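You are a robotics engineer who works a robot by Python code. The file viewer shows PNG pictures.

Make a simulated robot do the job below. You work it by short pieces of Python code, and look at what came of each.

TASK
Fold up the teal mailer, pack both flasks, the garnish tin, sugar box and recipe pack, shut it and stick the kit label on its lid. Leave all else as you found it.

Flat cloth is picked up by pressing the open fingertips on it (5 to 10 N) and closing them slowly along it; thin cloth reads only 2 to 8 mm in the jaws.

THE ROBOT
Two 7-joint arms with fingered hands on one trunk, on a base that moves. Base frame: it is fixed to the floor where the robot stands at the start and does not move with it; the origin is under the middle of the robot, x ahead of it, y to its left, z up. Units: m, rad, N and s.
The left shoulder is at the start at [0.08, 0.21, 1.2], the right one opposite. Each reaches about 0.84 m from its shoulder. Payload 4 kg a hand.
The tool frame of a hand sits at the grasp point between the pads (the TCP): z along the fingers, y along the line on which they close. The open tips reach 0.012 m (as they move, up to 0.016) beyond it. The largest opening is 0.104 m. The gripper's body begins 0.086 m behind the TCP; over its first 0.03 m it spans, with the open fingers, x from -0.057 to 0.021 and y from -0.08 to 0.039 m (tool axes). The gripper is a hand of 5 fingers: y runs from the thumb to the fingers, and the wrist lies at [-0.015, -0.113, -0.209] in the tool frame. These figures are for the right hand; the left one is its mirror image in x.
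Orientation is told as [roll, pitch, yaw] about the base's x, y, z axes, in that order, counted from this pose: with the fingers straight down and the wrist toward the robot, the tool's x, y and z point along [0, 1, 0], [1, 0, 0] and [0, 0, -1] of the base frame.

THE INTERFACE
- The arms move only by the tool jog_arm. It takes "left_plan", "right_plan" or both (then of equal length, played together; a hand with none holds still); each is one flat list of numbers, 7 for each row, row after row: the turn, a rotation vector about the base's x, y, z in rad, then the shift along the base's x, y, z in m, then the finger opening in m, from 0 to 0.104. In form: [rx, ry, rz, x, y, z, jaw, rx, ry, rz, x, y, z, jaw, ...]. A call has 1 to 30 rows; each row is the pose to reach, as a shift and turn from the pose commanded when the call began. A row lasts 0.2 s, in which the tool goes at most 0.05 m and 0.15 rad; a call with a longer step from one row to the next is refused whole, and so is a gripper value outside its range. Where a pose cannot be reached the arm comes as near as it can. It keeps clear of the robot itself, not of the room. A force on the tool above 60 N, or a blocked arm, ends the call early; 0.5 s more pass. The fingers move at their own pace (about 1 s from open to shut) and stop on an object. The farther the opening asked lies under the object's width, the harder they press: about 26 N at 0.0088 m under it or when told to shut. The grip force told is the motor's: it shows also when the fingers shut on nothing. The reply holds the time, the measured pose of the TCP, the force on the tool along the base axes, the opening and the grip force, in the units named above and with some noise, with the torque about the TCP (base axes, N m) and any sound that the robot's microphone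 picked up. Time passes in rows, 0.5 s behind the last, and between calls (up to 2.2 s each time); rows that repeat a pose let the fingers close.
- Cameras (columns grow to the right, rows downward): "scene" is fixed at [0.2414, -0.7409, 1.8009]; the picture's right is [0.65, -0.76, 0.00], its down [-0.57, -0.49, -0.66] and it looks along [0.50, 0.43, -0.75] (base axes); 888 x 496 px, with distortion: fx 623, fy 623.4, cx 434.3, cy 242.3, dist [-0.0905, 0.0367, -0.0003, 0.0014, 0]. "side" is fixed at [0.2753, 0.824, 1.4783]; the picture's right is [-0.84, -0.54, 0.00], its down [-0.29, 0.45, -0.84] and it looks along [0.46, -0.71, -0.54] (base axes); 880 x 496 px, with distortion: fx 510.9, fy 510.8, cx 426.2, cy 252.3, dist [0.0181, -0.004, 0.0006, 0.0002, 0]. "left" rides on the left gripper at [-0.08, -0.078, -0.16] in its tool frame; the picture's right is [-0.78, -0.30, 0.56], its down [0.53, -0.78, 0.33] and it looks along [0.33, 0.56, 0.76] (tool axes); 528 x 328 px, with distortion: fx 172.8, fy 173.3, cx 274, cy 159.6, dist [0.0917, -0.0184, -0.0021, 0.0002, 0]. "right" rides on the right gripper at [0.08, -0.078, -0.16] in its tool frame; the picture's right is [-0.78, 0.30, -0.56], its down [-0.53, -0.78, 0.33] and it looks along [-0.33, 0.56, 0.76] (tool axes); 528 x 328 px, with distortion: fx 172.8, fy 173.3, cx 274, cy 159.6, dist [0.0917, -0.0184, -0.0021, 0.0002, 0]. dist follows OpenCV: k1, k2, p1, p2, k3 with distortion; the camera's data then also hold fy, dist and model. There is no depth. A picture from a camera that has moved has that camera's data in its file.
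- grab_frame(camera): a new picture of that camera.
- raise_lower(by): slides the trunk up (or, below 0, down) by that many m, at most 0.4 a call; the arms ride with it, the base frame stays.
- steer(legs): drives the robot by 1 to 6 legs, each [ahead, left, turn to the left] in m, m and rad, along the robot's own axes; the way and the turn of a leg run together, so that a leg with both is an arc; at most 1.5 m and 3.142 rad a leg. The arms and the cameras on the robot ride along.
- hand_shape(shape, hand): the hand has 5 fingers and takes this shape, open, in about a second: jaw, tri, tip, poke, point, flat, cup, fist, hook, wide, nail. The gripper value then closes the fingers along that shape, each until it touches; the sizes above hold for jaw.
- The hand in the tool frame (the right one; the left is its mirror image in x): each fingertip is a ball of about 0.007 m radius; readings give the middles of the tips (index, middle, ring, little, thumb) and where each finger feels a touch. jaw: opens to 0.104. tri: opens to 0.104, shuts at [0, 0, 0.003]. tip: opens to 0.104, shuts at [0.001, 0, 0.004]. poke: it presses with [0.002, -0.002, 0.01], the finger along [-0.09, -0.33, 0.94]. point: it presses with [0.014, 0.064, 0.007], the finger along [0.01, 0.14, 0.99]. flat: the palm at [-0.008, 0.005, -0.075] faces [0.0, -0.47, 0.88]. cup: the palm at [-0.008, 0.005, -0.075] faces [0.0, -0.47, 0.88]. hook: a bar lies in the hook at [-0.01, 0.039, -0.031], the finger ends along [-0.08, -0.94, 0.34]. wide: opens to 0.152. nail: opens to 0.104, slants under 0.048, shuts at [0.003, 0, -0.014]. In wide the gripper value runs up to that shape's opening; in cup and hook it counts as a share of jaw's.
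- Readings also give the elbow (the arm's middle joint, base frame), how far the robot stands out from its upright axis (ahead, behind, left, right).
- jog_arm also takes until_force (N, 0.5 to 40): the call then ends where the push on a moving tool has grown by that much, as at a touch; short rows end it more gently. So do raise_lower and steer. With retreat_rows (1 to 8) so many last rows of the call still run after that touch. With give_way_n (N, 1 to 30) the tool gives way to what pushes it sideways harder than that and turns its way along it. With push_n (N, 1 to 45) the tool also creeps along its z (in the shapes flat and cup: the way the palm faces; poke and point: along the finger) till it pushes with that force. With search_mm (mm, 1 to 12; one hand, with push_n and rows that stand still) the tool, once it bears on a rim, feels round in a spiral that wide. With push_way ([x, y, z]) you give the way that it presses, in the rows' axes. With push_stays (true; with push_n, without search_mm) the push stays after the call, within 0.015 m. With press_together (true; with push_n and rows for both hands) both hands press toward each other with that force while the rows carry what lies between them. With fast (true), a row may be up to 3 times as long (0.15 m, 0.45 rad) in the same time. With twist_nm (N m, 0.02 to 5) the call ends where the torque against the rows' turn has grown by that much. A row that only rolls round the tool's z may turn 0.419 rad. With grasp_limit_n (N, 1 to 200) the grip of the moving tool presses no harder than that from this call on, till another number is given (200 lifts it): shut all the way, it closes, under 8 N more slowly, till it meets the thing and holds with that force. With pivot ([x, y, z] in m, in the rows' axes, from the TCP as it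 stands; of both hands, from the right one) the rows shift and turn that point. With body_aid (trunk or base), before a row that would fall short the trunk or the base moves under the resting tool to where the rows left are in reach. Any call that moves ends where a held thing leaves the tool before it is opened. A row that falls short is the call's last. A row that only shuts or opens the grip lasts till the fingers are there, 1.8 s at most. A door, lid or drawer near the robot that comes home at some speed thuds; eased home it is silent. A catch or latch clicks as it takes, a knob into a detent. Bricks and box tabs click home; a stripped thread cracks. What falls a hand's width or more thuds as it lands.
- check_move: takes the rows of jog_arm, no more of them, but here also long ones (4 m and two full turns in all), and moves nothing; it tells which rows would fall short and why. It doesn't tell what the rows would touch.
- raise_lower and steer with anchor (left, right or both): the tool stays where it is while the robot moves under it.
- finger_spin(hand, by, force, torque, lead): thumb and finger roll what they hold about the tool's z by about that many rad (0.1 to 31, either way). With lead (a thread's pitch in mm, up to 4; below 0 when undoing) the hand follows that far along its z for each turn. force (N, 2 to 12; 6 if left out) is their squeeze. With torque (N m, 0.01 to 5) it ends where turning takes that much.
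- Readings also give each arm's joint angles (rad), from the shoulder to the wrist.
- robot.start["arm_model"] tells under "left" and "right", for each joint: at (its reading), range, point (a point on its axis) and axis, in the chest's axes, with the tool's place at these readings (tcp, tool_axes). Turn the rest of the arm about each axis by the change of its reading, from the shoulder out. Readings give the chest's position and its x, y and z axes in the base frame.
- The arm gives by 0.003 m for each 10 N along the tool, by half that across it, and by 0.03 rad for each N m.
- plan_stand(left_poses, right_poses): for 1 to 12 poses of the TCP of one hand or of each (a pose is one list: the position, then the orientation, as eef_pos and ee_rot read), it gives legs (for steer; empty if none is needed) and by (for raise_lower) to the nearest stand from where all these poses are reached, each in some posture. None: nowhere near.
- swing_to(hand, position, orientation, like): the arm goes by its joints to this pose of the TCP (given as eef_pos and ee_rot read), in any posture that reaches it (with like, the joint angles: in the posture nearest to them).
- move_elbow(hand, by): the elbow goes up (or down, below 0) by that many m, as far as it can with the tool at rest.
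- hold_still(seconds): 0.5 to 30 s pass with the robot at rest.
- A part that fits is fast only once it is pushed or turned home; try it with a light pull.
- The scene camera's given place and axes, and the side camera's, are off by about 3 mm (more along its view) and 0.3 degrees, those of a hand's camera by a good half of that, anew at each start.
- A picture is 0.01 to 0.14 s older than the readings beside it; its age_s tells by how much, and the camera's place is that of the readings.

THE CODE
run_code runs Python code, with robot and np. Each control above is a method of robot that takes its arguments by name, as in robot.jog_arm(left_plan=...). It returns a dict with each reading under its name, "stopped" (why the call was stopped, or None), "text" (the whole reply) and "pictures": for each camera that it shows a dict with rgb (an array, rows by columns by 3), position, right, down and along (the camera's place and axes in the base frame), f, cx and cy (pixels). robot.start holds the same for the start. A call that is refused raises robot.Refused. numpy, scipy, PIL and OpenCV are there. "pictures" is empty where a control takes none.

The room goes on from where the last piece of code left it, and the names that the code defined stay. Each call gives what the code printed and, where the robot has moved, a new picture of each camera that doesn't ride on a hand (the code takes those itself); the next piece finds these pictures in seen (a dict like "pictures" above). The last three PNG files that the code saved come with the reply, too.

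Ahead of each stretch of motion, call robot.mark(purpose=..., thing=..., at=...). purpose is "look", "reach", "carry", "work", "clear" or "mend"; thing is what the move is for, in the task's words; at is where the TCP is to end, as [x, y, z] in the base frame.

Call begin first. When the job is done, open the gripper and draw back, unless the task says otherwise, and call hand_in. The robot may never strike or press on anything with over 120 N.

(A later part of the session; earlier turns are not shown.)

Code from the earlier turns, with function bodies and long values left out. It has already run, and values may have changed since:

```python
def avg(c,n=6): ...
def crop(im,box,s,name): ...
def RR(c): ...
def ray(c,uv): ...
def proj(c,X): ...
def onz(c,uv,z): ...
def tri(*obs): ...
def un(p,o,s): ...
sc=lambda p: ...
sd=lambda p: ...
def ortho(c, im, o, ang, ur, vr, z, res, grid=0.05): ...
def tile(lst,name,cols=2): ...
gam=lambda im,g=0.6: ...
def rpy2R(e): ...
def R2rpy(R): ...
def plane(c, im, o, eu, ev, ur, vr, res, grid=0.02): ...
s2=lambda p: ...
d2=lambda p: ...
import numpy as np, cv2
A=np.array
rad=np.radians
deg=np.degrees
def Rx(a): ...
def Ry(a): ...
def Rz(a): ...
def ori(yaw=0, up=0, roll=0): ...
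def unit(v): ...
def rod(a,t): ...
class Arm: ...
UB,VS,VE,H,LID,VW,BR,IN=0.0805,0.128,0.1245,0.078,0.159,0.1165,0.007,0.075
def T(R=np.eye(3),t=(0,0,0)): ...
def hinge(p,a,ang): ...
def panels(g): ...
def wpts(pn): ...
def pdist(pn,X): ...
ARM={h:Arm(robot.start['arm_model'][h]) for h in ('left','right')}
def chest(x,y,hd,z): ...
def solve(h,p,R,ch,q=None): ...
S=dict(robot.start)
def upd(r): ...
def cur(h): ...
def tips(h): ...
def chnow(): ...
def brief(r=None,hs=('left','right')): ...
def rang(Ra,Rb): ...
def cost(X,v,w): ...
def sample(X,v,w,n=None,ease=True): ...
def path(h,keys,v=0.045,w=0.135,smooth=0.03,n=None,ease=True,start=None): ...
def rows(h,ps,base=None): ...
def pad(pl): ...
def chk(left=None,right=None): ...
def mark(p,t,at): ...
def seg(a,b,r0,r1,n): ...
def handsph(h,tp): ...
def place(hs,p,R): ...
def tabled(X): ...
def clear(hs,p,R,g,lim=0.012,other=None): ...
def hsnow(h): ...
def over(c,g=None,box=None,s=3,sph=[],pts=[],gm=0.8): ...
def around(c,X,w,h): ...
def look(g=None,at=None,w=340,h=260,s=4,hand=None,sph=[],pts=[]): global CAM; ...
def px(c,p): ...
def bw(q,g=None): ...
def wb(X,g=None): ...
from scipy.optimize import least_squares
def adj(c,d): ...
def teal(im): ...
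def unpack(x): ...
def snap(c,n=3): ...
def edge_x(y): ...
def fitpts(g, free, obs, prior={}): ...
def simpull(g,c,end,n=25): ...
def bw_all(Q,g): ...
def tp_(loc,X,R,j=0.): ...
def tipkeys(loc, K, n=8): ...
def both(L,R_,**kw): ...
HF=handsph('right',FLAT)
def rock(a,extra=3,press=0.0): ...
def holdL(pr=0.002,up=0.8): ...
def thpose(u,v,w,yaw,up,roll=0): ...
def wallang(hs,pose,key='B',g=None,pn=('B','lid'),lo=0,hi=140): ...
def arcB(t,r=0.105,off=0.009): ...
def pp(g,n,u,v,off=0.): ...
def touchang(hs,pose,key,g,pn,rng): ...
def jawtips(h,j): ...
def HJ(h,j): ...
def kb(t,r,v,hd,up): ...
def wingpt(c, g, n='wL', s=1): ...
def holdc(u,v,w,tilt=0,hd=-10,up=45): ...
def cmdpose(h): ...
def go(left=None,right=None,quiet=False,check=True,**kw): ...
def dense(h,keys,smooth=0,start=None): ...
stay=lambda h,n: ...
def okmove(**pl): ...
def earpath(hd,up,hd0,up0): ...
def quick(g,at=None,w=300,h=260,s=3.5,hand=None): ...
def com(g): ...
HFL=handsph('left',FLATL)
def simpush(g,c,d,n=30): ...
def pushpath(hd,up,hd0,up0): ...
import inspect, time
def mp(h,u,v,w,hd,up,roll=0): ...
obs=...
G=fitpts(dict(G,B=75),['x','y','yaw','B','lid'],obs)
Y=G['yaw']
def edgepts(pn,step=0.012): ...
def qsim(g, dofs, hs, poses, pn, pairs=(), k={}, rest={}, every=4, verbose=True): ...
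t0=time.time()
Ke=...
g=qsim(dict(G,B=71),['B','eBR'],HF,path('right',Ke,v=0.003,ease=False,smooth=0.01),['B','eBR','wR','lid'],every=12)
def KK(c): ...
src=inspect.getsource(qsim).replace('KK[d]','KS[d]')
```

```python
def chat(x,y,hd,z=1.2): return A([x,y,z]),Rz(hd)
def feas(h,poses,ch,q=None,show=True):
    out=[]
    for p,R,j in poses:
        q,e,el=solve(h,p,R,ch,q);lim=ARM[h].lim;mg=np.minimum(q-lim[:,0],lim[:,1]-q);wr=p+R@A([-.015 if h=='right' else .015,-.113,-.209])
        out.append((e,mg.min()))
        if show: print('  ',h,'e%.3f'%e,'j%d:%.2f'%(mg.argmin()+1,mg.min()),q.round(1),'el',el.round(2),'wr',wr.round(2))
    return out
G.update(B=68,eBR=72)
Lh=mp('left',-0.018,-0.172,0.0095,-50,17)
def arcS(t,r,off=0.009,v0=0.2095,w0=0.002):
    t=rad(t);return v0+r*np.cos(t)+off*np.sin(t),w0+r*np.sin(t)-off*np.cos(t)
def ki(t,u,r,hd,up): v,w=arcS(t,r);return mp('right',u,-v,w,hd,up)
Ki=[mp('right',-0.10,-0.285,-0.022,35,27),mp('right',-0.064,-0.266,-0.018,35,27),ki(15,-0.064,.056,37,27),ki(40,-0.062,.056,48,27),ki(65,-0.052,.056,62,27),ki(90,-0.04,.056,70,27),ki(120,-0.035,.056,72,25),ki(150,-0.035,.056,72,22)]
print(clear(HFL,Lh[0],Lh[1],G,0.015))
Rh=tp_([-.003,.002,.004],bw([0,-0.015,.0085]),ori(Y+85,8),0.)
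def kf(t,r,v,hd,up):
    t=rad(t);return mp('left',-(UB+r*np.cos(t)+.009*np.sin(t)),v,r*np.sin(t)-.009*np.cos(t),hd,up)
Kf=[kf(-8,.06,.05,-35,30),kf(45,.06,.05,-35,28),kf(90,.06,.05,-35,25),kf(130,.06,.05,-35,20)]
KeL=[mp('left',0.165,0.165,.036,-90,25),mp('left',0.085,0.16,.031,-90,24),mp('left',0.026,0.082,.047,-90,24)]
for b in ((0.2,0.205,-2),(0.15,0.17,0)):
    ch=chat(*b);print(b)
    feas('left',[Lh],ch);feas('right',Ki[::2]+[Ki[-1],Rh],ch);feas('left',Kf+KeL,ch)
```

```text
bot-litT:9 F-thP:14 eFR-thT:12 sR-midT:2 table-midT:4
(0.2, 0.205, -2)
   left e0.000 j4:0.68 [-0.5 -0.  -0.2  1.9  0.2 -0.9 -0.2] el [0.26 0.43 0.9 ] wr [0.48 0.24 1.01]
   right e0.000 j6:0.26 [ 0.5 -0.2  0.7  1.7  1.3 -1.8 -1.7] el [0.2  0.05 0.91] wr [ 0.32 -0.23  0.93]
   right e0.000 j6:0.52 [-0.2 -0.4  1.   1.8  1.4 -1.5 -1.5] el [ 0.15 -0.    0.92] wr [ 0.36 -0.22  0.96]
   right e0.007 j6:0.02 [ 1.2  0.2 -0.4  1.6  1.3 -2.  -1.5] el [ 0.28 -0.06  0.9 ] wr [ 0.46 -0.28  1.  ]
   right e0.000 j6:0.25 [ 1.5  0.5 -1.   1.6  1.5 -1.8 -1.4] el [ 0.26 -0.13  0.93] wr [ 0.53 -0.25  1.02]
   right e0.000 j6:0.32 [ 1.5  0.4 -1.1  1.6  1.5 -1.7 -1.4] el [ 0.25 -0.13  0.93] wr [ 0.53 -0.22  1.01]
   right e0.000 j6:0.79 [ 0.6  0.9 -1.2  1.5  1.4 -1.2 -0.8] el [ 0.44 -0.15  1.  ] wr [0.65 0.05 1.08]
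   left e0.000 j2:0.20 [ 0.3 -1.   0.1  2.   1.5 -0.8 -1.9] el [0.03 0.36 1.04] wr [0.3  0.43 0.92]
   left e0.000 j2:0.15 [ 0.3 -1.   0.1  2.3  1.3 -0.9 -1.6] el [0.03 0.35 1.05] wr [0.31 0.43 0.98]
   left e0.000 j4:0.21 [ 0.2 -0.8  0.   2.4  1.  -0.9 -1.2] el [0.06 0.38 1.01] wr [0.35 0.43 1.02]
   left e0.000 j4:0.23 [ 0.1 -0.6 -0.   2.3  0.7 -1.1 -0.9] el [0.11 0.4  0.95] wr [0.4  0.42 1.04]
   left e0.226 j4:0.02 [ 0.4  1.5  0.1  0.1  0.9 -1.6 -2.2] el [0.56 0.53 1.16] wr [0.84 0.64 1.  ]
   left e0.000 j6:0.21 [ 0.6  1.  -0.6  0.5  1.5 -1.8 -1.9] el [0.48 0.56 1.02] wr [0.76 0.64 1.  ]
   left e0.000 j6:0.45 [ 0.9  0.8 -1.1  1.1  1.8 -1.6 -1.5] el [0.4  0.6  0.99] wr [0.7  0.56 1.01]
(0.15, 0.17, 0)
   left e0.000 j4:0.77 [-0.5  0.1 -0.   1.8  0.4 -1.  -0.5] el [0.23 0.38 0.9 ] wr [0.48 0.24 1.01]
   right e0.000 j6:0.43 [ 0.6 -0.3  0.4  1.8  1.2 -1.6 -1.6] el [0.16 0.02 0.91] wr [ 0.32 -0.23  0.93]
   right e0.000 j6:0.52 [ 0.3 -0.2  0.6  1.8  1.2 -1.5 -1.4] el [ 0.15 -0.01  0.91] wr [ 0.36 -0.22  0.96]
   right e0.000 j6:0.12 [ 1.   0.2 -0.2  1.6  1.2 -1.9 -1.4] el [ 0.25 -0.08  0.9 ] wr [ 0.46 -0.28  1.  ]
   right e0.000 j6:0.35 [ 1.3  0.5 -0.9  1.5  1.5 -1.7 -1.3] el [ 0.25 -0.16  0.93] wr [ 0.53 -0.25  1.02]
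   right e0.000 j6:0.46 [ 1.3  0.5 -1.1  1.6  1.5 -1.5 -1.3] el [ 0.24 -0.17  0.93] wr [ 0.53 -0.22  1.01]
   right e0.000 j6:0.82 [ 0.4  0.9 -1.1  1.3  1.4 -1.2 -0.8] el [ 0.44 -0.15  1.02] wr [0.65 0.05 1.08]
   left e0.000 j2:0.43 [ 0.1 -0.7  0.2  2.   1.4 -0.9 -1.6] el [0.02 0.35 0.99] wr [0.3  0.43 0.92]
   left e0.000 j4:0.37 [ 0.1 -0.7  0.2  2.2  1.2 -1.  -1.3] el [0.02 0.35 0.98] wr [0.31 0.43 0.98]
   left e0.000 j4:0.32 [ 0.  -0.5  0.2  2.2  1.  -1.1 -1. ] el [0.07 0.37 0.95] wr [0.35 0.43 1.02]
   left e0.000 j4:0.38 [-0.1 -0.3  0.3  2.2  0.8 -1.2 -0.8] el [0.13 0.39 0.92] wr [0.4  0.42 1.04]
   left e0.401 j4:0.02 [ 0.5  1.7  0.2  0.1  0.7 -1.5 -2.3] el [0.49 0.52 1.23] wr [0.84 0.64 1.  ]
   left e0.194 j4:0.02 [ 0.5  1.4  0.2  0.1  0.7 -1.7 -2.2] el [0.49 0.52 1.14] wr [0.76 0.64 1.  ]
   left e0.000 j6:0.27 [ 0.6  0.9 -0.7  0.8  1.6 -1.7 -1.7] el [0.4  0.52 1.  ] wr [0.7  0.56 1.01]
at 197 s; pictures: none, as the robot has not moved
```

```python
IDXR=A([0.0123,0.096,-0.0234])
def ip(h,u,v,w,hd,up,roll=0):
    m=A([-1,1,1]) if h=='left' else 1
    return tp_(IDXR*m,bw([u,v,w]),ori(Y+hd,up,roll),.104)
def hyp(poses,b,dz=0):
    x0,y0,h0=S['robot x, y, heading'];Rr=Rz(deg(h0)-b[2])
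    return [(Rr@(A(p)-[b[0],b[1],dz])+[x0,y0,0],Rr@R,j) for p,R,j in poses]
def chkk(**pl):
    pl,n=pad(pl);t=robot.check_move(**{h+'_plan':rows(h,v,cmdpose(h)) for h,v in pl.items()})['text']
    return '\n'.join(l[:330] for l in t.split('\n') if 'fingertips at' not in l)
def ki(t,u,r,hd,up): v,w=arcS(t,r);return ip('right',u,-v,w,hd,up)
Ki=[ip('right',-0.11,-0.262,-0.018,8,27),ip('right',-0.066,-0.256,-0.016,8,27),ki(15,-0.066,.05,9,27),ki(40,-0.058,.053,16,27),ki(65,-0.05,.055,25,27),ki(90,-0.045,.055,33,27),ki(120,-0.045,.055,40,25),ki(145,-0.045,.055,42,22)]
Lh=mp('left',-0.018,-0.172,0.0095,-45,17)
LX=place(HFL,Lh[0]-[0,0,.006],Lh[1])
g=qsim(G,['iR'],HF,path('right',Ki[1:],v=0.003,ease=False,smooth=0.01,start=Ki[0]),['iR','bR'],every=6)
for k in Ki: print(clear(HF,k[0],k[1],dict(G,iR=170),0.012,other=LX))
Rup=[mp('right',0.0,-0.17,0.06,88,24),mp('right',-0.1,-0.26,0.06,50,26)]
for b in ((0.12,0.17,0),(0.08,0.17,0),(0.12,0.12,0)):
    print(b);print(chkk(right=Rup+hyp([mp('right',-0.13,-0.27,0.02,15,27)]+Ki,b)))
    print(chkk(left=[mp('left',0,-.02,.04,-28,19)]+hyp([mp('left',-0.018,-0.16,0.04,-35,17),Lh],b)))
```

```text
0 {'iR': 0} 
6 {'iR': 0} 
12 {'iR': 0} 
18 {'iR': 14} iR-idxD:0.3
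24 {'iR': 31} iR-idxD:0.6
30 {'iR': 46} iR-idxT:0.9
36 {'iR': 64} iR-idxT:1.2
42 {'iR': 85} iR-idxT:1.6
48 {'iR': 109} iR-idxT:2.1
54 {'iR': 133} iR-idxT:2.6
57 {'iR': 145} iR-idxT:2.8

table-midT:7
table-midT:9





(0.12, 0.17, 0)
right hand would fall short: row 2, 3, 4, 5, 6, 7, 8 (row 2: joint 1, 5 at its end (1 is at the shoulder); short by 0.123 m and 0.506 rad; another posture of the arm reaches the last pose; with body_aid the robot looks for a place from which the rows are in reach)
left hand would fall short: row 2, 3 (row 2: joint 5 at its end (1 is at the shoulder); short by 0.118 m and 0.105 rad; another posture of the arm reaches the last pose; with body_aid the robot looks for a place from which the rows are in reach)
(0.08, 0.17, 0)
right hand would fall short: row 2, 3, 4, 5, 6 (row 2: joint 1, 5 at its end (1 is at the shoulder); short by 0.123 m and 0.506 rad; another posture of the arm reaches the last pose; with body_aid the robot looks for a place from which the rows are in reach)
left hand would fall short: row 2, 3 (row 2: joint 5 at its end (1 is at the shoulder); short by 0.142 m and 0.087 rad; another posture of the arm reaches the last pose; with body_aid the robot looks for a place from which the rows are in reach)
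(0.12, 0.12, 0)
right hand would fall short: row 2, 3, 4, 5, 6, 7 (row 2: joint 1, 5 at its end (1 is at the shoulder); short by 0.123 m and 0.506 rad; another posture of the arm reaches the last pose; with body_aid the robot looks for a place from which the rows are in reach)
left hand would fall short: row 2 (row 2: joint 5 at its end (1 is at the shoulder); short by 0.071 m and 0.07 rad; another posture of the arm reaches the last pose; with body_aid the robot looks for a place from which the rows are in reach)
at 197 s; pictures: scene, side
```

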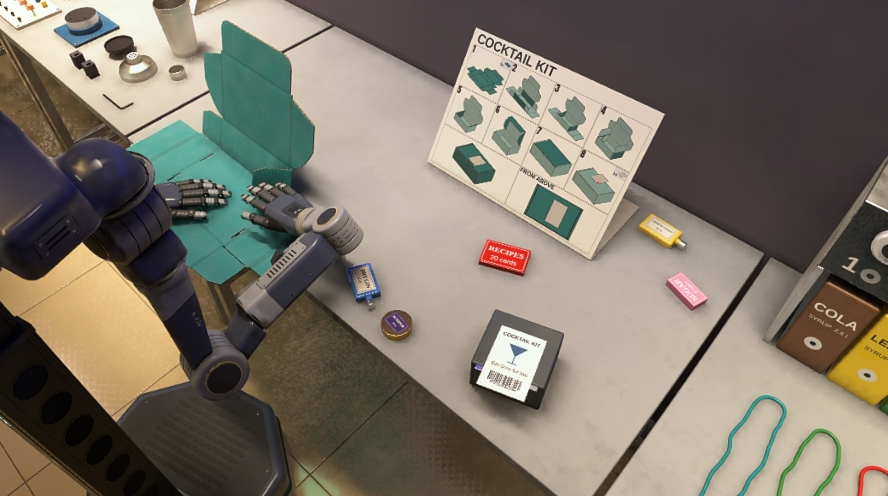

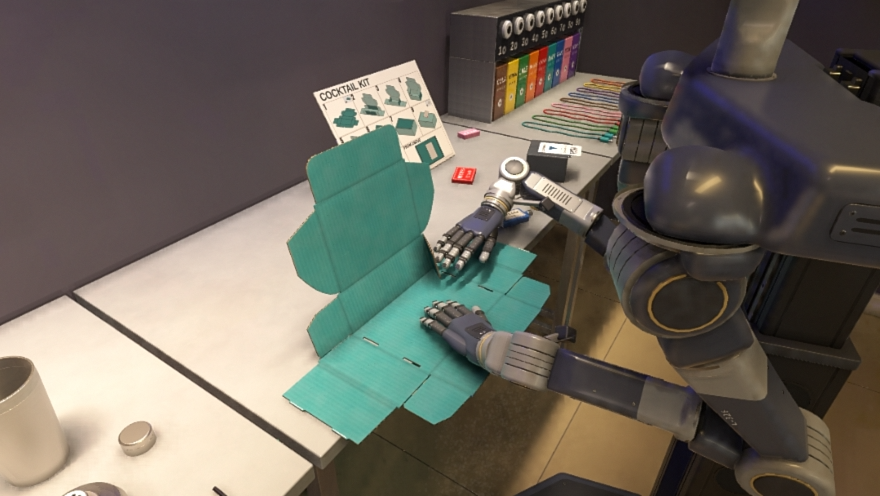

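```python
Rup=[mp('right',0.02,-0.19,0.075,88,24)]
for b in ((0.12,0.17,0),(0.08,0.17,0),(0.12,0.12,0)):
    print(b);print(chkk(right=Rup+hyp([mp('right',-0.13,-0.27,0.02,15,27)]+Ki,b)))
b=(0.12,0.17,0)
Lup=mp('left',0,-.02,.05,-28,19)
for mid in ([mp('left',-0.06,-.03,.2,-20,60),mp('left',-0.06,-.1,.2,-50,60)],[mp('left',-0.06,-.03,.2,-10,70),mp('left',-0.06,-.12,.2,-55,65),mp('left',-0.04,-.14,.12,-55,35)],[mp('left',-0.05,-.03,.15,-5,45),mp('left',-0.04,-.1,.1,-30,30)],[mp('left',-0.05,-.08,.1,-10,20)]):
    print(chkk(left=[Lup]+hyp(mid+[mp('left',-0.018,-0.16,0.04,-45,17),Lh],b)))
for hd in (-10,-20,-30): print(hd,chkk(left=[Lup]+hyp([mp('left',-0.018,-0.16,0.04,hd,17),mp('left',-0.018,-0.165,0.01,hd,17)],(0.12,0.12,0))))
```

```text
(0.12, 0.17, 0)
right hand would fall short: row 2 (row 2: joint 1, 6 at its end (1 is at the shoulder); short by 0.057 m and 0.733 rad; another posture of the arm reaches the last pose; with body_aid the robot looks for a place from which the rows are in reach)
(0.08, 0.17, 0)
every row is in reach
(0.12, 0.12, 0)
right hand would fall short: row 2, 3, 4, 5 (row 2: joint 1, 5 at its end (1 is at the shoulder); short by 0.074 m and 0.646 rad; another posture of the arm reaches the last pose; with body_aid the robot looks for a place from which the rows are in reach)
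every row is in reach
left hand would fall short: row 3, 4, 5 (row 3: joint 5, 7 at its end (1 is at the shoulder); short by 0.029 m and 0.384 rad; another posture of the arm reaches the last pose; with body_aid the robot looks for a place from which the rows are in reach)
left hand would fall short: row 2, 3, 4, 5 (row 2: the arm would meet the robot's body; short by 0.091 m and 0.559 rad; another posture of the arm reaches the last pose; with body_aid the robot looks for a place from which the rows are in reach)
left hand would fall short: row 2, 3, 4 (row 2: joint 5 at its end (1 is at the shoulder); short by 0.092 m and 0.506 rad; another posture of the arm reaches the last pose; with body_aid the robot looks for a place from which the rows are in reach)
-10 left hand would fall short: row 2, 3 (row 2: joint 5 at its end (1 is at the shoulder); short by 0.118 m and 0.506 rad; another posture of the arm reaches the last pose; with body_aid the robot looks for a place from which the rows are in reach)
-20 left hand would fall short: row 2, 3 (row 2: the arm would meet the robot's body; short by 0.108 m and 0.349 rad; another posture of the arm reaches the last pose; with body_aid the robot looks for a place from which the rows are in reach)
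-30 left hand would fall short: row 2, 3 (row 2: the arm would meet the robot's body; short by 0.096 m and 0.175 rad; another posture of the arm reaches the last pose; with body_aid the robot looks for a place from which the rows are in reach)
at 197 s; pictures: scene, side
```

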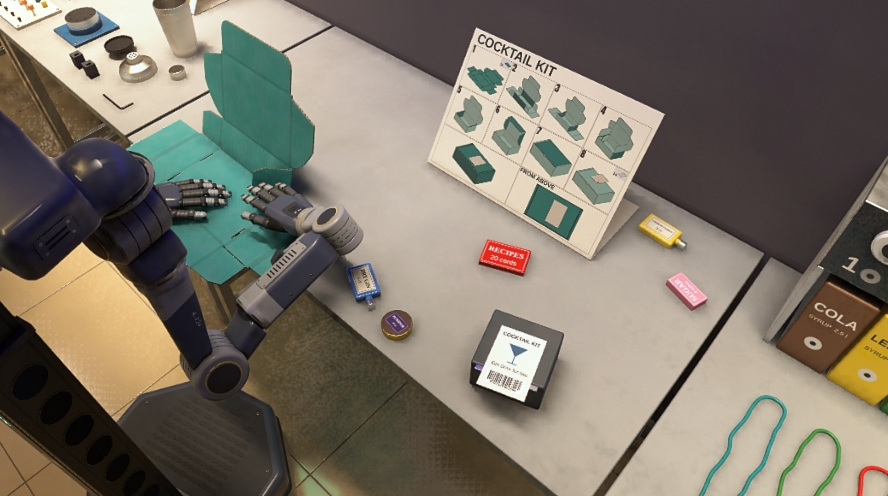

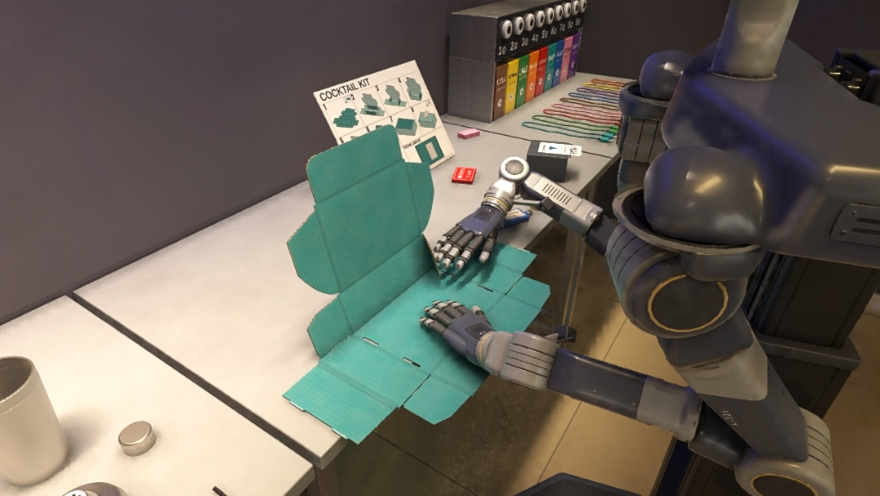

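```python
def leg(b):
    x0,y0,h0=S['robot x, y, heading'];th=rad(b[2])-h0;d=Rz(deg(h0))[:2,:2].T@[b[0]-x0,b[1]-y0]
    V=np.eye(2) if abs(th)<1e-4 else A([[np.sin(th),-(1-np.cos(th))],[1-np.cos(th),np.sin(th)]])/th
    return [float(x) for x in np.r_[np.linalg.solve(V,d),th]]
Rk=[mp('right',0.02,-0.13,0.05,89,24),mp('right',0.015,-0.2,0.075,86,24)]
mark('clear','teal mailer',Rk[-1][0])
pr=path('right',Rk,v=0.035)
pl=stay('left',3)+path('left',[mp('left',0,-.02,.05,-28,19)],v=0.025,start=cmdpose('left')+(.104,))
go(left=pl,right=pr)
b=(0.06,0.17,0);print(leg(b))
mark('reach','teal mailer',Lh[0])
r=upd(robot.steer(legs=[leg(b)]));brief(r);print(S['robot x, y, heading'],S['chest position'])
look(dict(G,B=67,eBR=72))
```

```text
t 199.9 stopped: None
  left [0.5686, 0.2235, 0.8731] [0.005, -0.32, -0.527] F [0.4, 0.6, 0.5] T [-0.02, -0.01, 0.01] op 0.0001 g 0.1
  right [0.6466, -0.083, 0.8967] [0.002, -0.415, 1.461] F [-0.2, 0.1, -0.4] T [0.01, 0.01, -0.03] op 0.0958 g 0.0
  > left joints allow a turn about the tool's z of: [5.585, 0.0]
  > right joints allow a turn about the tool's z of: [2.618, -2.094]
[-0.20205011040836743, 0.06395609417654238, -0.243]
t 201.7 stopped: None
  left [0.3779, 0.187, 0.8725] [0.003, -0.318, -0.773] F [1.2, -0.7, 0.1] T [0.02, 0.05, -0.01] op 0.0001 g 0.0
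  right [0.3792, -0.129, 0.8959] [0.006, -0.416, 1.214] F [-0.1, -0.1, -0.6] T [0.0, 0.0, -0.04] op 0.0958 g 0.2
[0.0629, 0.1711, 0.002] [0.0659, 0.1693, 1.2002]
at 202 s; pictures: scene, side, a.png, b.png, c.png
```

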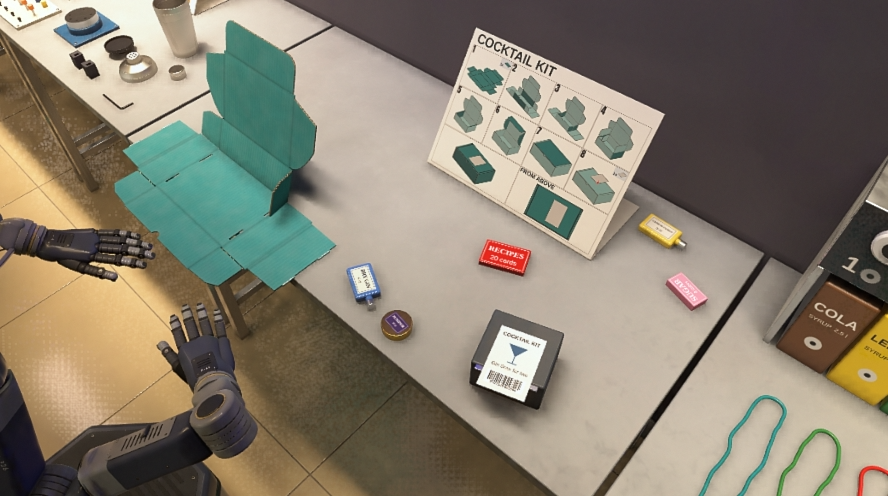

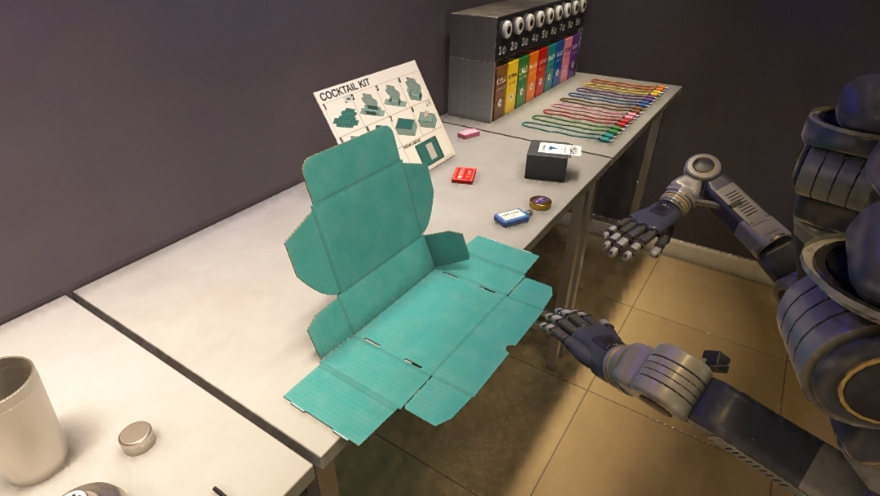

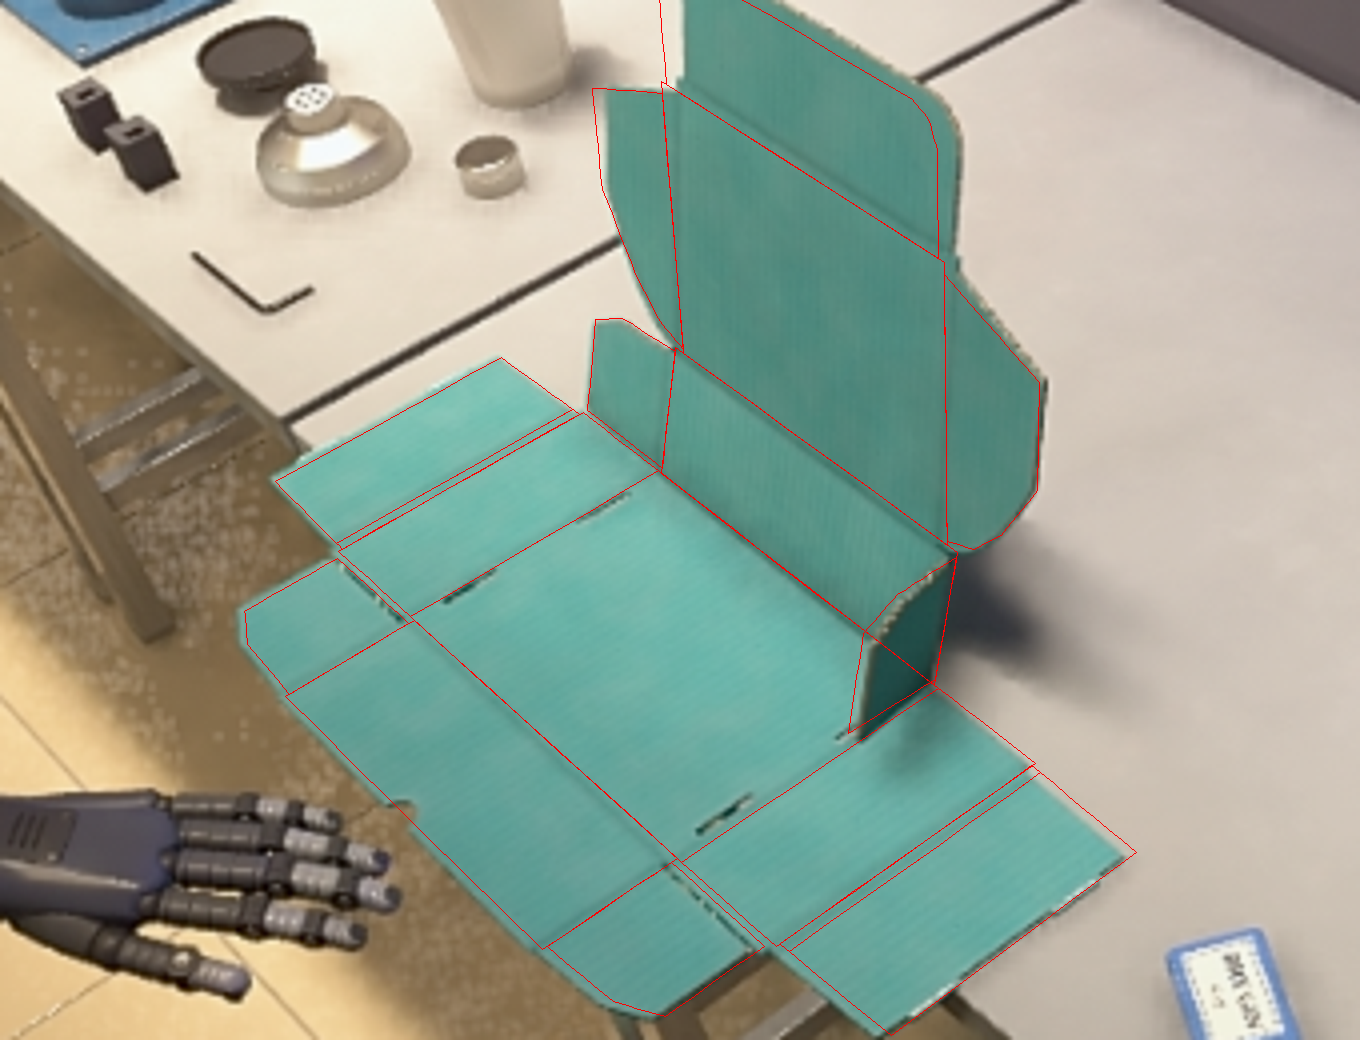

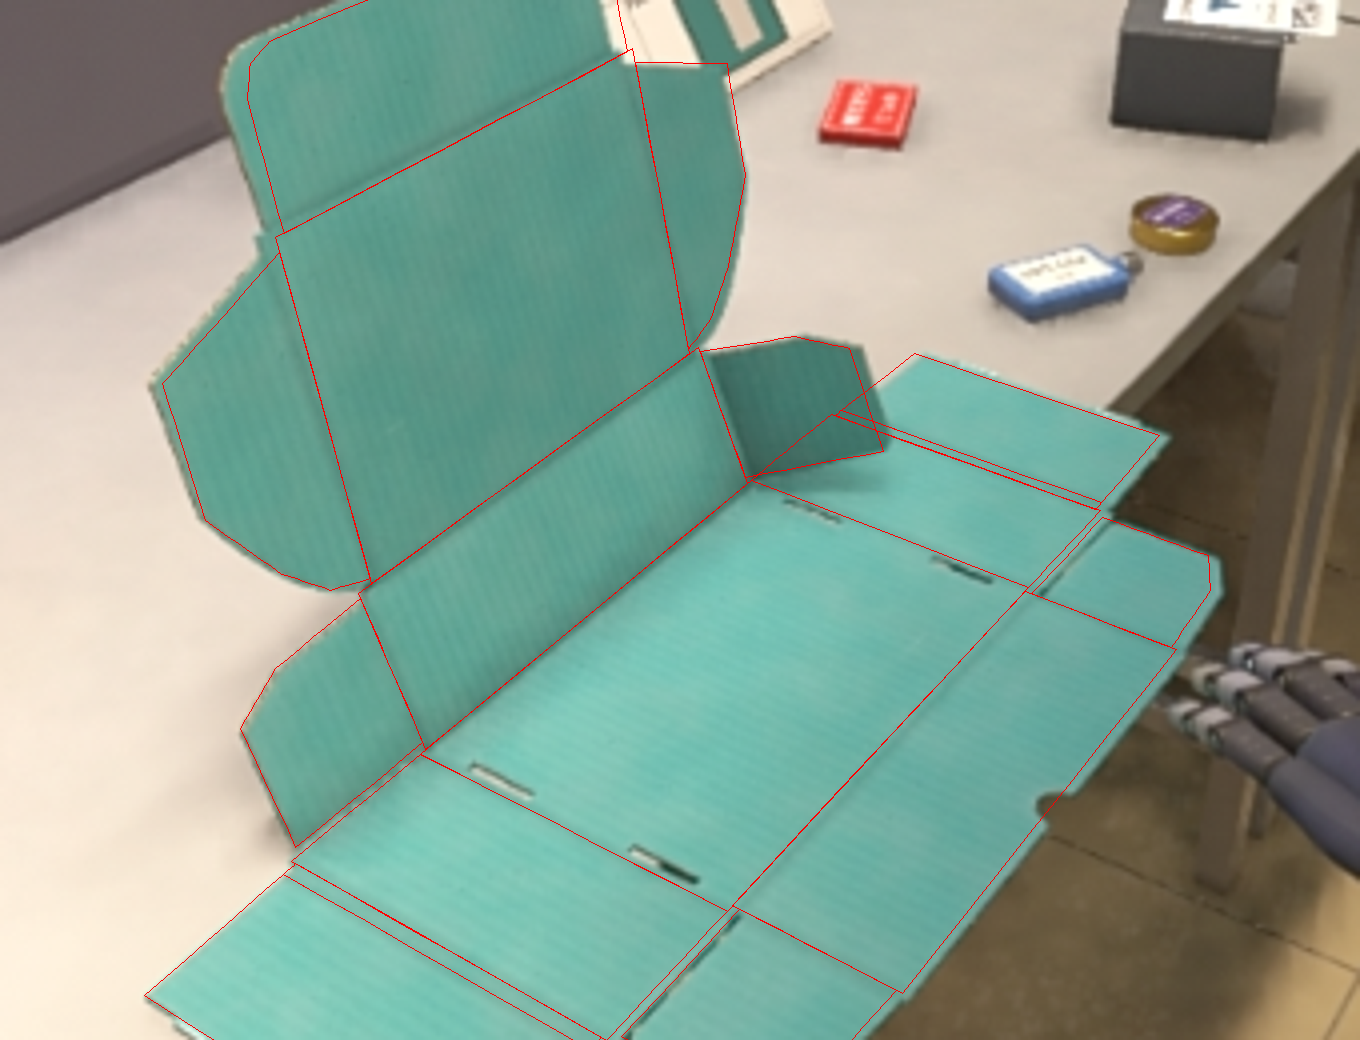

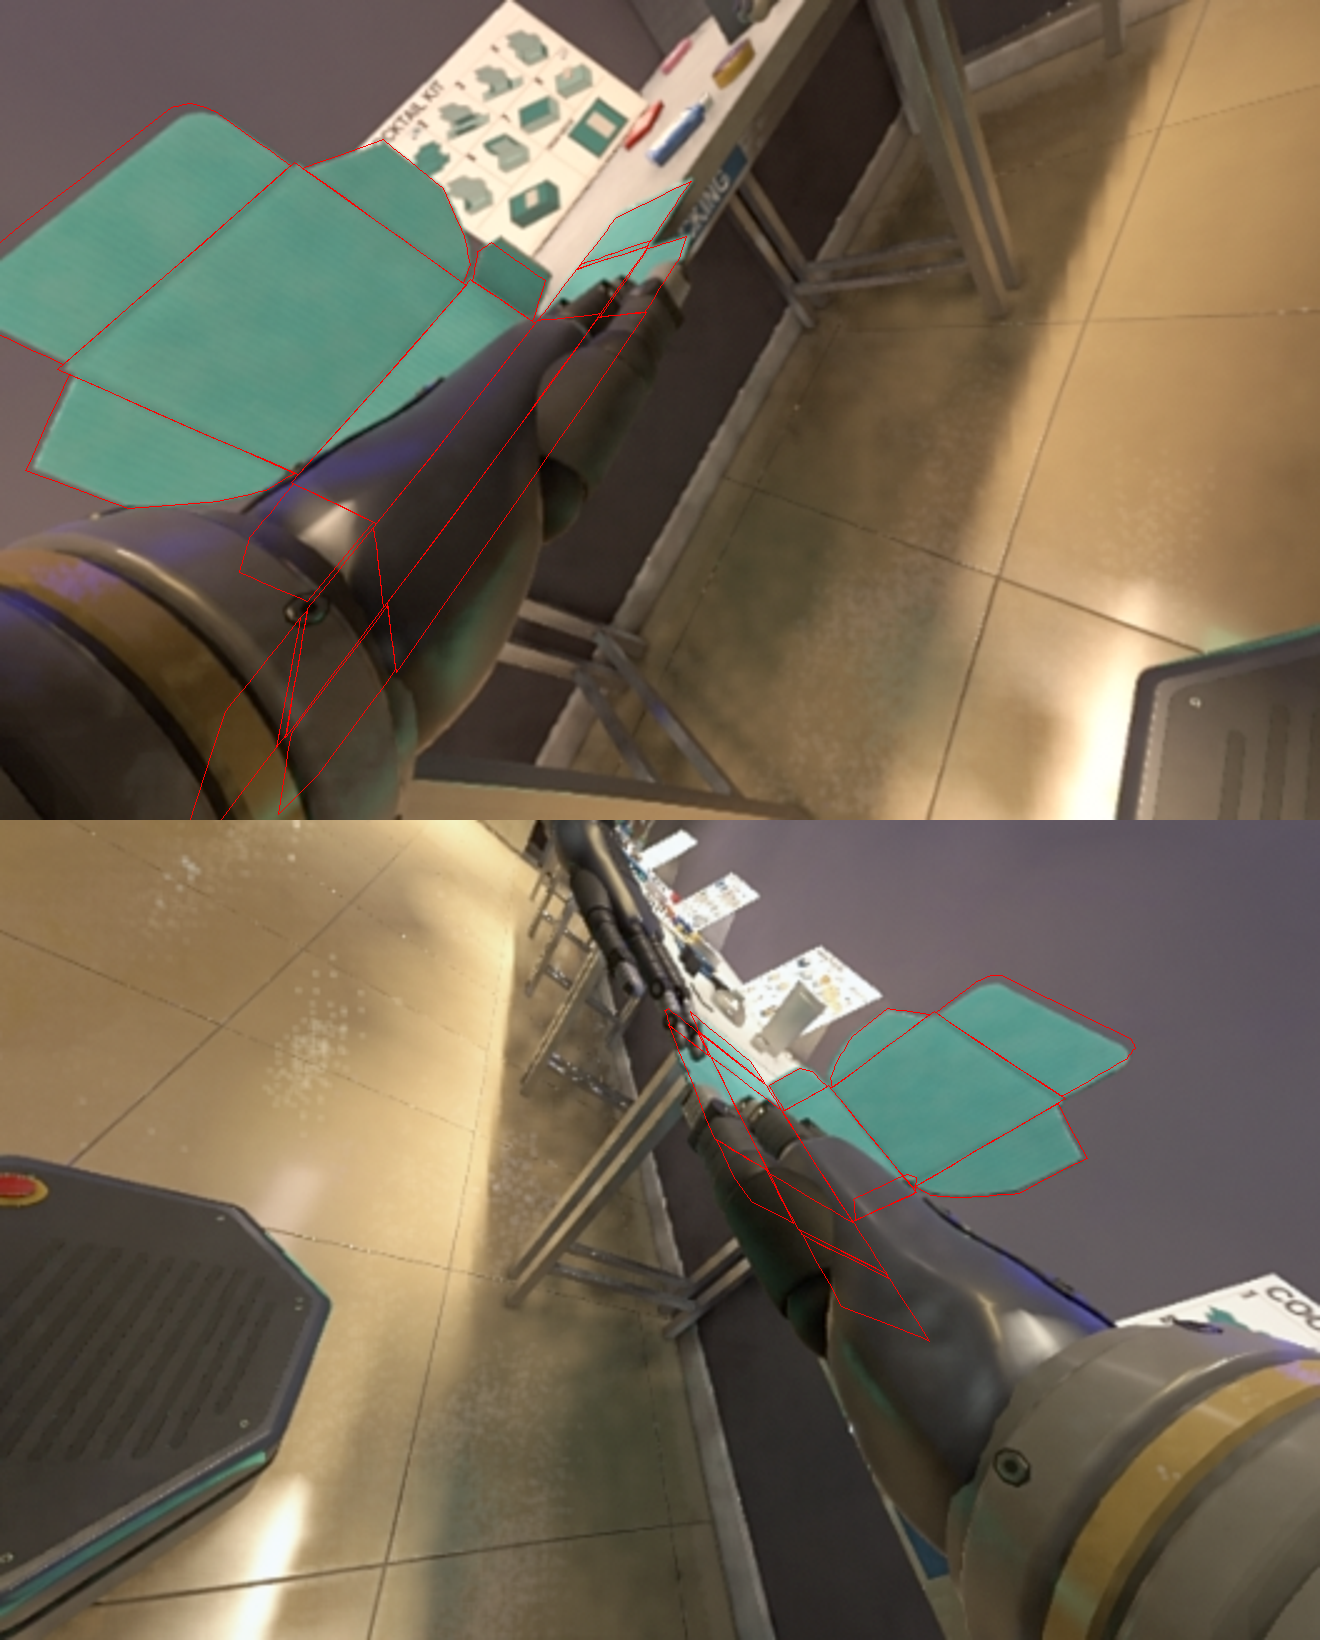

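```python
def tealpts(c,box=None):
    im=c['rgb'].astype(np.float32);im=cv2.resize(im,None,fx=3,fy=3,interpolation=cv2.INTER_CUBIC)
    r,g_,b=im[...,0],im[...,1],im[...,2];t=(g_-r)/(g_+r+20)
    m=((t>0.075)&(g_>b*0.93)&(g_>25)).astype(np.uint8)
    n,lab,st,_=cv2.connectedComponentsWithStats(m);q=proj(c,bw([0,0,0.03]))[0]*3
    keep=[i for i in range(1,n) if st[i,4]>400 and st[i,0]-350<q[0]<st[i,0]+st[i,2]+350 and st[i,1]-350<q[1]<st[i,1]+st[i,3]+350]
    m=np.isin(lab,keep).astype(np.uint8);cs,_=cv2.findContours(m,cv2.RETR_LIST,cv2.CHAIN_APPROX_NONE)
    P=np.vstack([x[::5,0] for x in cs if len(x)>120]).astype(float);return (P+.5)/3-.5
def segs(g,c):
    E=[]
    for n,pn in panels(g).items():
        W=wpts(pn);E+= [np.stack([W,(W+np.roll(W,-1,0))/2],1),np.stack([(W+np.roll(W,-1,0))/2,np.roll(W,-1,0)],1)]
    E=np.vstack(E);return proj(c,E.reshape(-1,3)).reshape(-1,2,2)
def segd(P,E):
    e=E[:,1]-E[:,0];D=P[:,None]-E[None,:,0];t=np.clip((D*e).sum(-1)/((e*e).sum(-1)+1e-9),0,1);return np.linalg.norm(D-t[...,None]*e,axis=-1)
def fitauto(g,free,cams=('scene','side'),gate=(6,4,2.5,2,1.6),pr=0.03):
    PT={c:tealpts(CAM[c]) for c in cams};x=A([g.get(k,0.) for k in free],float);x0=x.copy();sc=A([.001 if k in('x','y','z') else .5 for k in free])
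    for gt in gate:
        gg=dict(g,**dict(zip(free,x)));As={}
        for c in cams:
            D=segd(PT[c],segs(gg,CAM[c]));i=D.argmin(1);ok=D.min(1)<gt;As[c]=(PT[c][ok],i[ok])
        def res(y):
            gg=dict(g,**dict(zip(free,y)));o=[]
            for c,(P,i) in As.items():
                E=segs(gg,CAM[c])[i];e=E[:,1]-E[:,0];e/=np.linalg.norm(e,axis=1)[:,None]+1e-9;D=P-E[:,0];o.append(D[:,0]*e[:,1]-D[:,1]*e[:,0])
            return np.r_[np.concatenate(o),(y-x0)/sc*pr]
        x=least_squares(res,x,x_scale=sc,loss='soft_l1',f_scale=.7,max_nfev=8).x
    print({k:round(float(v),4 if k in('x','y','z') else 1) for k,v in zip(free,x)},'inliers',{c:(len(As[c][0]),len(PT[c])) for c in cams})
    return dict(g,**{k:float(v) for k,v in zip(free,x)})
def redraw(g,sph=[],pts=[]):
    for c,n in (('scene','a.png'),('side','b.png')): over(CAM[c],g,CAM[c]['box'],CAM[c]['s'],sph,pts).save(n)
t0=time.time();G=fitauto(dict(G,B=66,eBR=68,lid=10),['x','y','yaw','B','lid','eBR','eBL']);Y=G['yaw'];print(time.time()-t0);redraw(G)
```

```text
{'x': 0.6552, 'y': 0.2062, 'yaw': -2.6, 'B': 66.8, 'lid': 7.3, 'eBR': 68.3, 'eBL': -1.3} inliers {'scene': (459, 480), 'side': (553, 647)}
1.5665054321289062
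at 202 s; pictures: a.png, b.png
```

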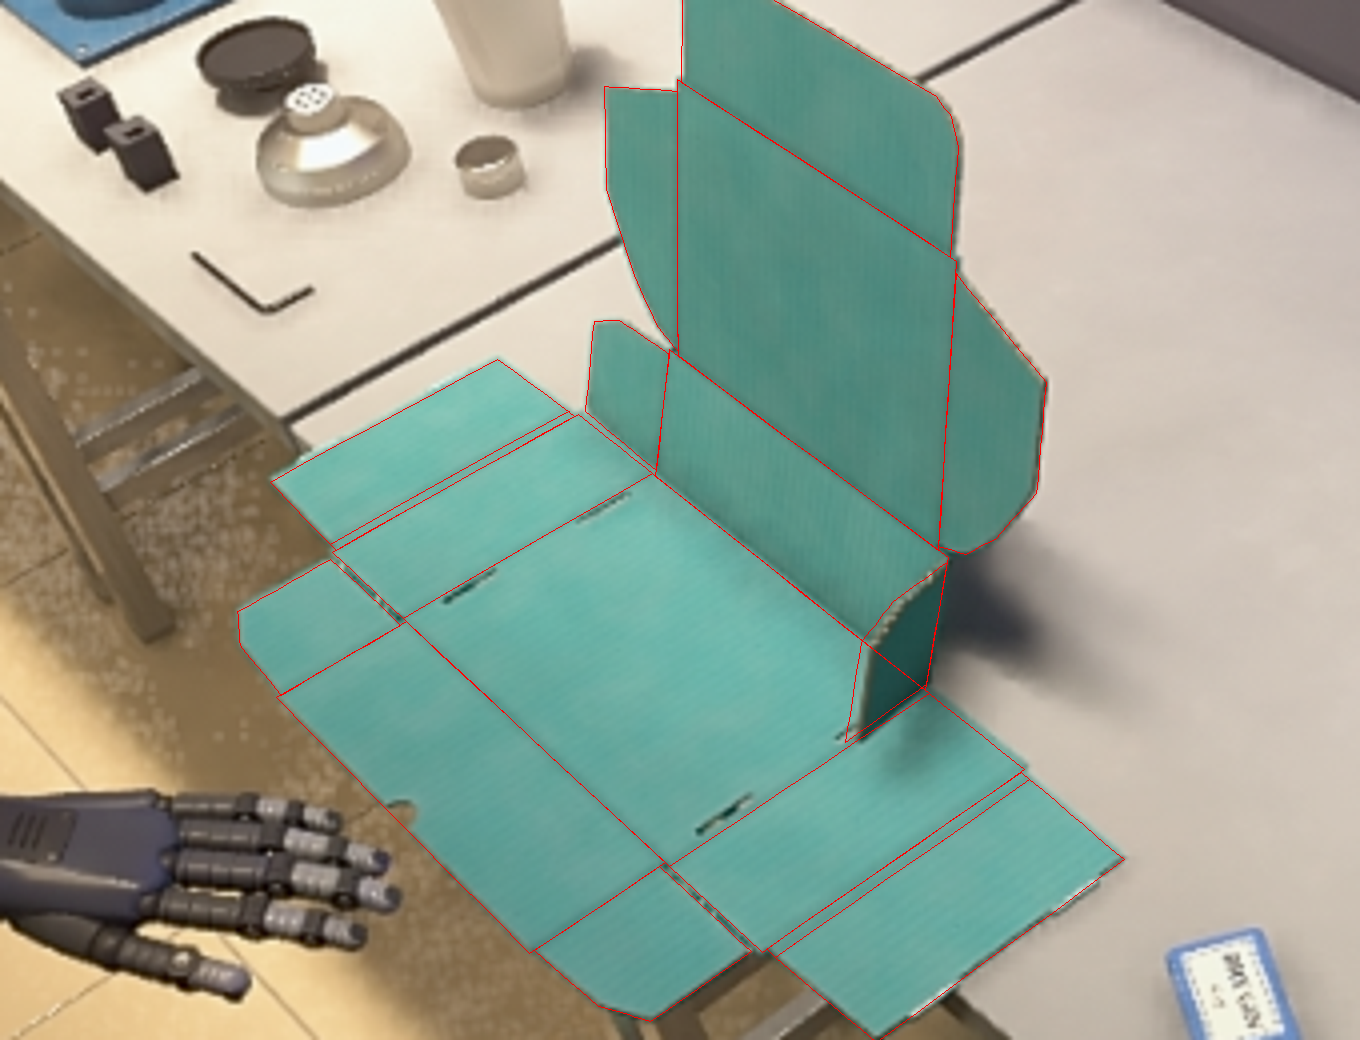

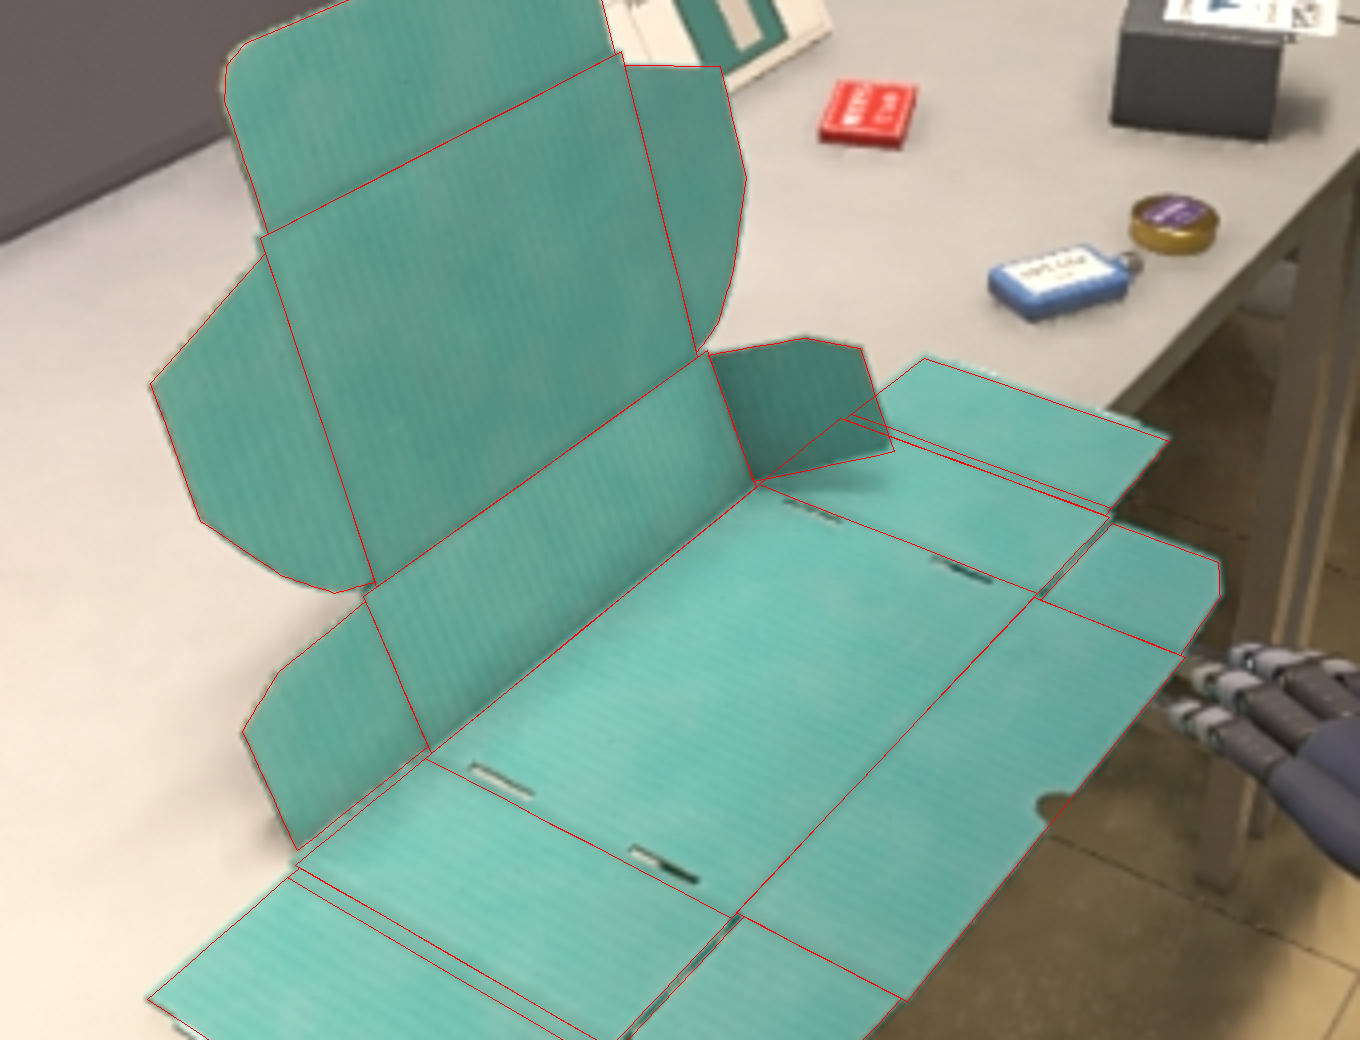

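```python
G['x']+=0.0008
Lh=mp('left',-0.012,-0.176,0.0095,-50,16)
Lpre=mp('left',-0.03,-0.155,0.05,-50,20)
print(clear(HFL,Lh[0],Lh[1],G,0.015),S['left_joint angles'])
def pj(h,ps,q=None):
    q=A(S[h+'_joint angles']) if q is None else q;return q
for up1,w1 in ((40,.12),(50,.14),(60,.17),(70,.2)):
  for hd in (-25,-40):
    Lk=[mp('left',-0.14,-.06,w1,hd,up1),mp('left',-0.07,-.12,w1,-55,up1-5),Lpre,Lh]
    print(up1,hd,okmove(left=path('left',Lk,smooth=0.04)))
Ki=[ip('right',-0.11,-0.262,-0.018,10,27),ip('right',-0.063,-0.257,-0.016,10,27),ki(15,-0.063,.05,11,27),ki(40,-0.056,.053,17,27),ki(65,-0.05,.055,25,27),ki(90,-0.045,.055,33,27),ki(120,-0.045,.055,40,25),ki(145,-0.045,.055,42,22)]
print(okmove(right=path('right',[ip('right',-0.14,-0.27,0.0,25,27)]+Ki)))
LX=place(HFL,Lh[0]-[0,0,.006],Lh[1])
for k in Ki: print(clear(HF,k[0],k[1],dict(G,iR=170),0.012,other=LX))
```

```text
bot-litT:9 eFR-thT:13 sR-midT:2 table-midT:4 [0.251, -0.559, -0.478, 2.29, -2.763, 1.021, 2.361]
40 -25 (True, 'every row is in reach')
40 -40 (True, 'every row is in reach')
50 -25 (True, 'every row is in reach')
50 -40 (True, 'every row is in reach')
60 -25 (True, 'every row is in reach')
60 -40 (True, 'every row is in reach')
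70 -25 (True, 'every row is in reach')
70 -40 (True, 'every row is in reach')
(True, 'every row is in reach')

table-midT:9
table-midT:11
at 202 s; pictures: scene, side
```

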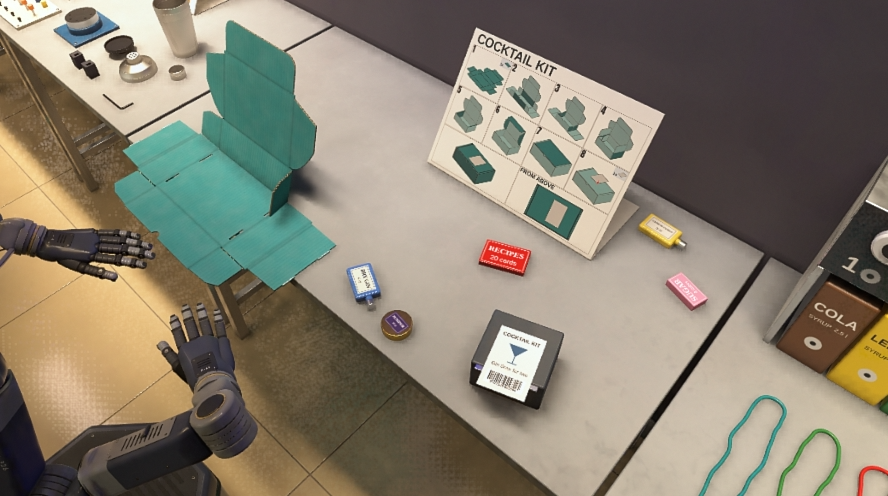

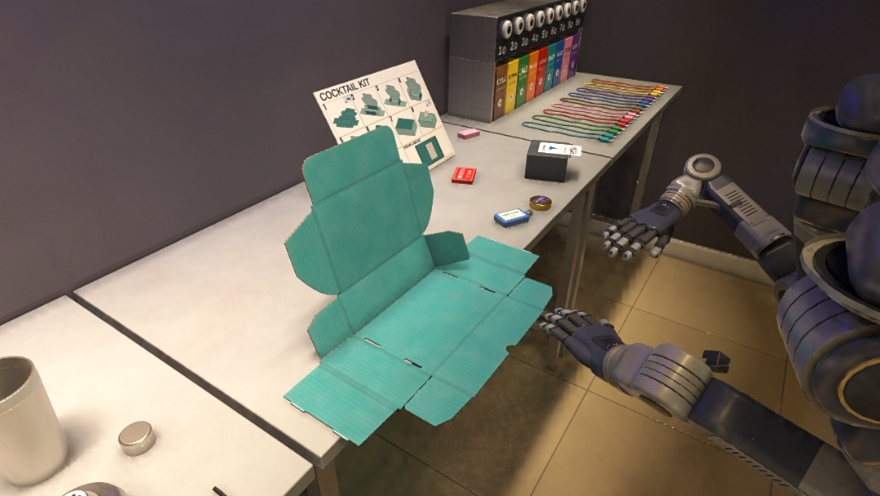

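```python
later=[mp('left',-0.06,-0.1,0.06,-45,20),mp('left',-0.2,0.05,0.04,-35,28),kf(-8,.06,.05,-35,30),kf(60,.06,.05,-35,28),kf(130,.06,.05,-35,20),mp('left',-0.12,0.17,.04,-45,24),mp('left',-0.02,0.09,.045,-70,24),mp('left',0.0,0.2,.045,-75,10)]
for nm,Lk in (('direct',[Lpre,Lh]),)+tuple((up1,[mp('left',-0.14,-.06,w1,-35,up1),mp('left',-0.07,-.12,w1,-55,up1-5),Lpre,Lh]) for up1,w1 in ((35,.1),(45,.13),(60,.17))):
    print(nm,chkk(left=Lk+later))
```

```text
direct every row is in reach
35 every row is in reach
45 every row is in reach
60 every row is in reach
at 202 s; pictures: scene, side
```

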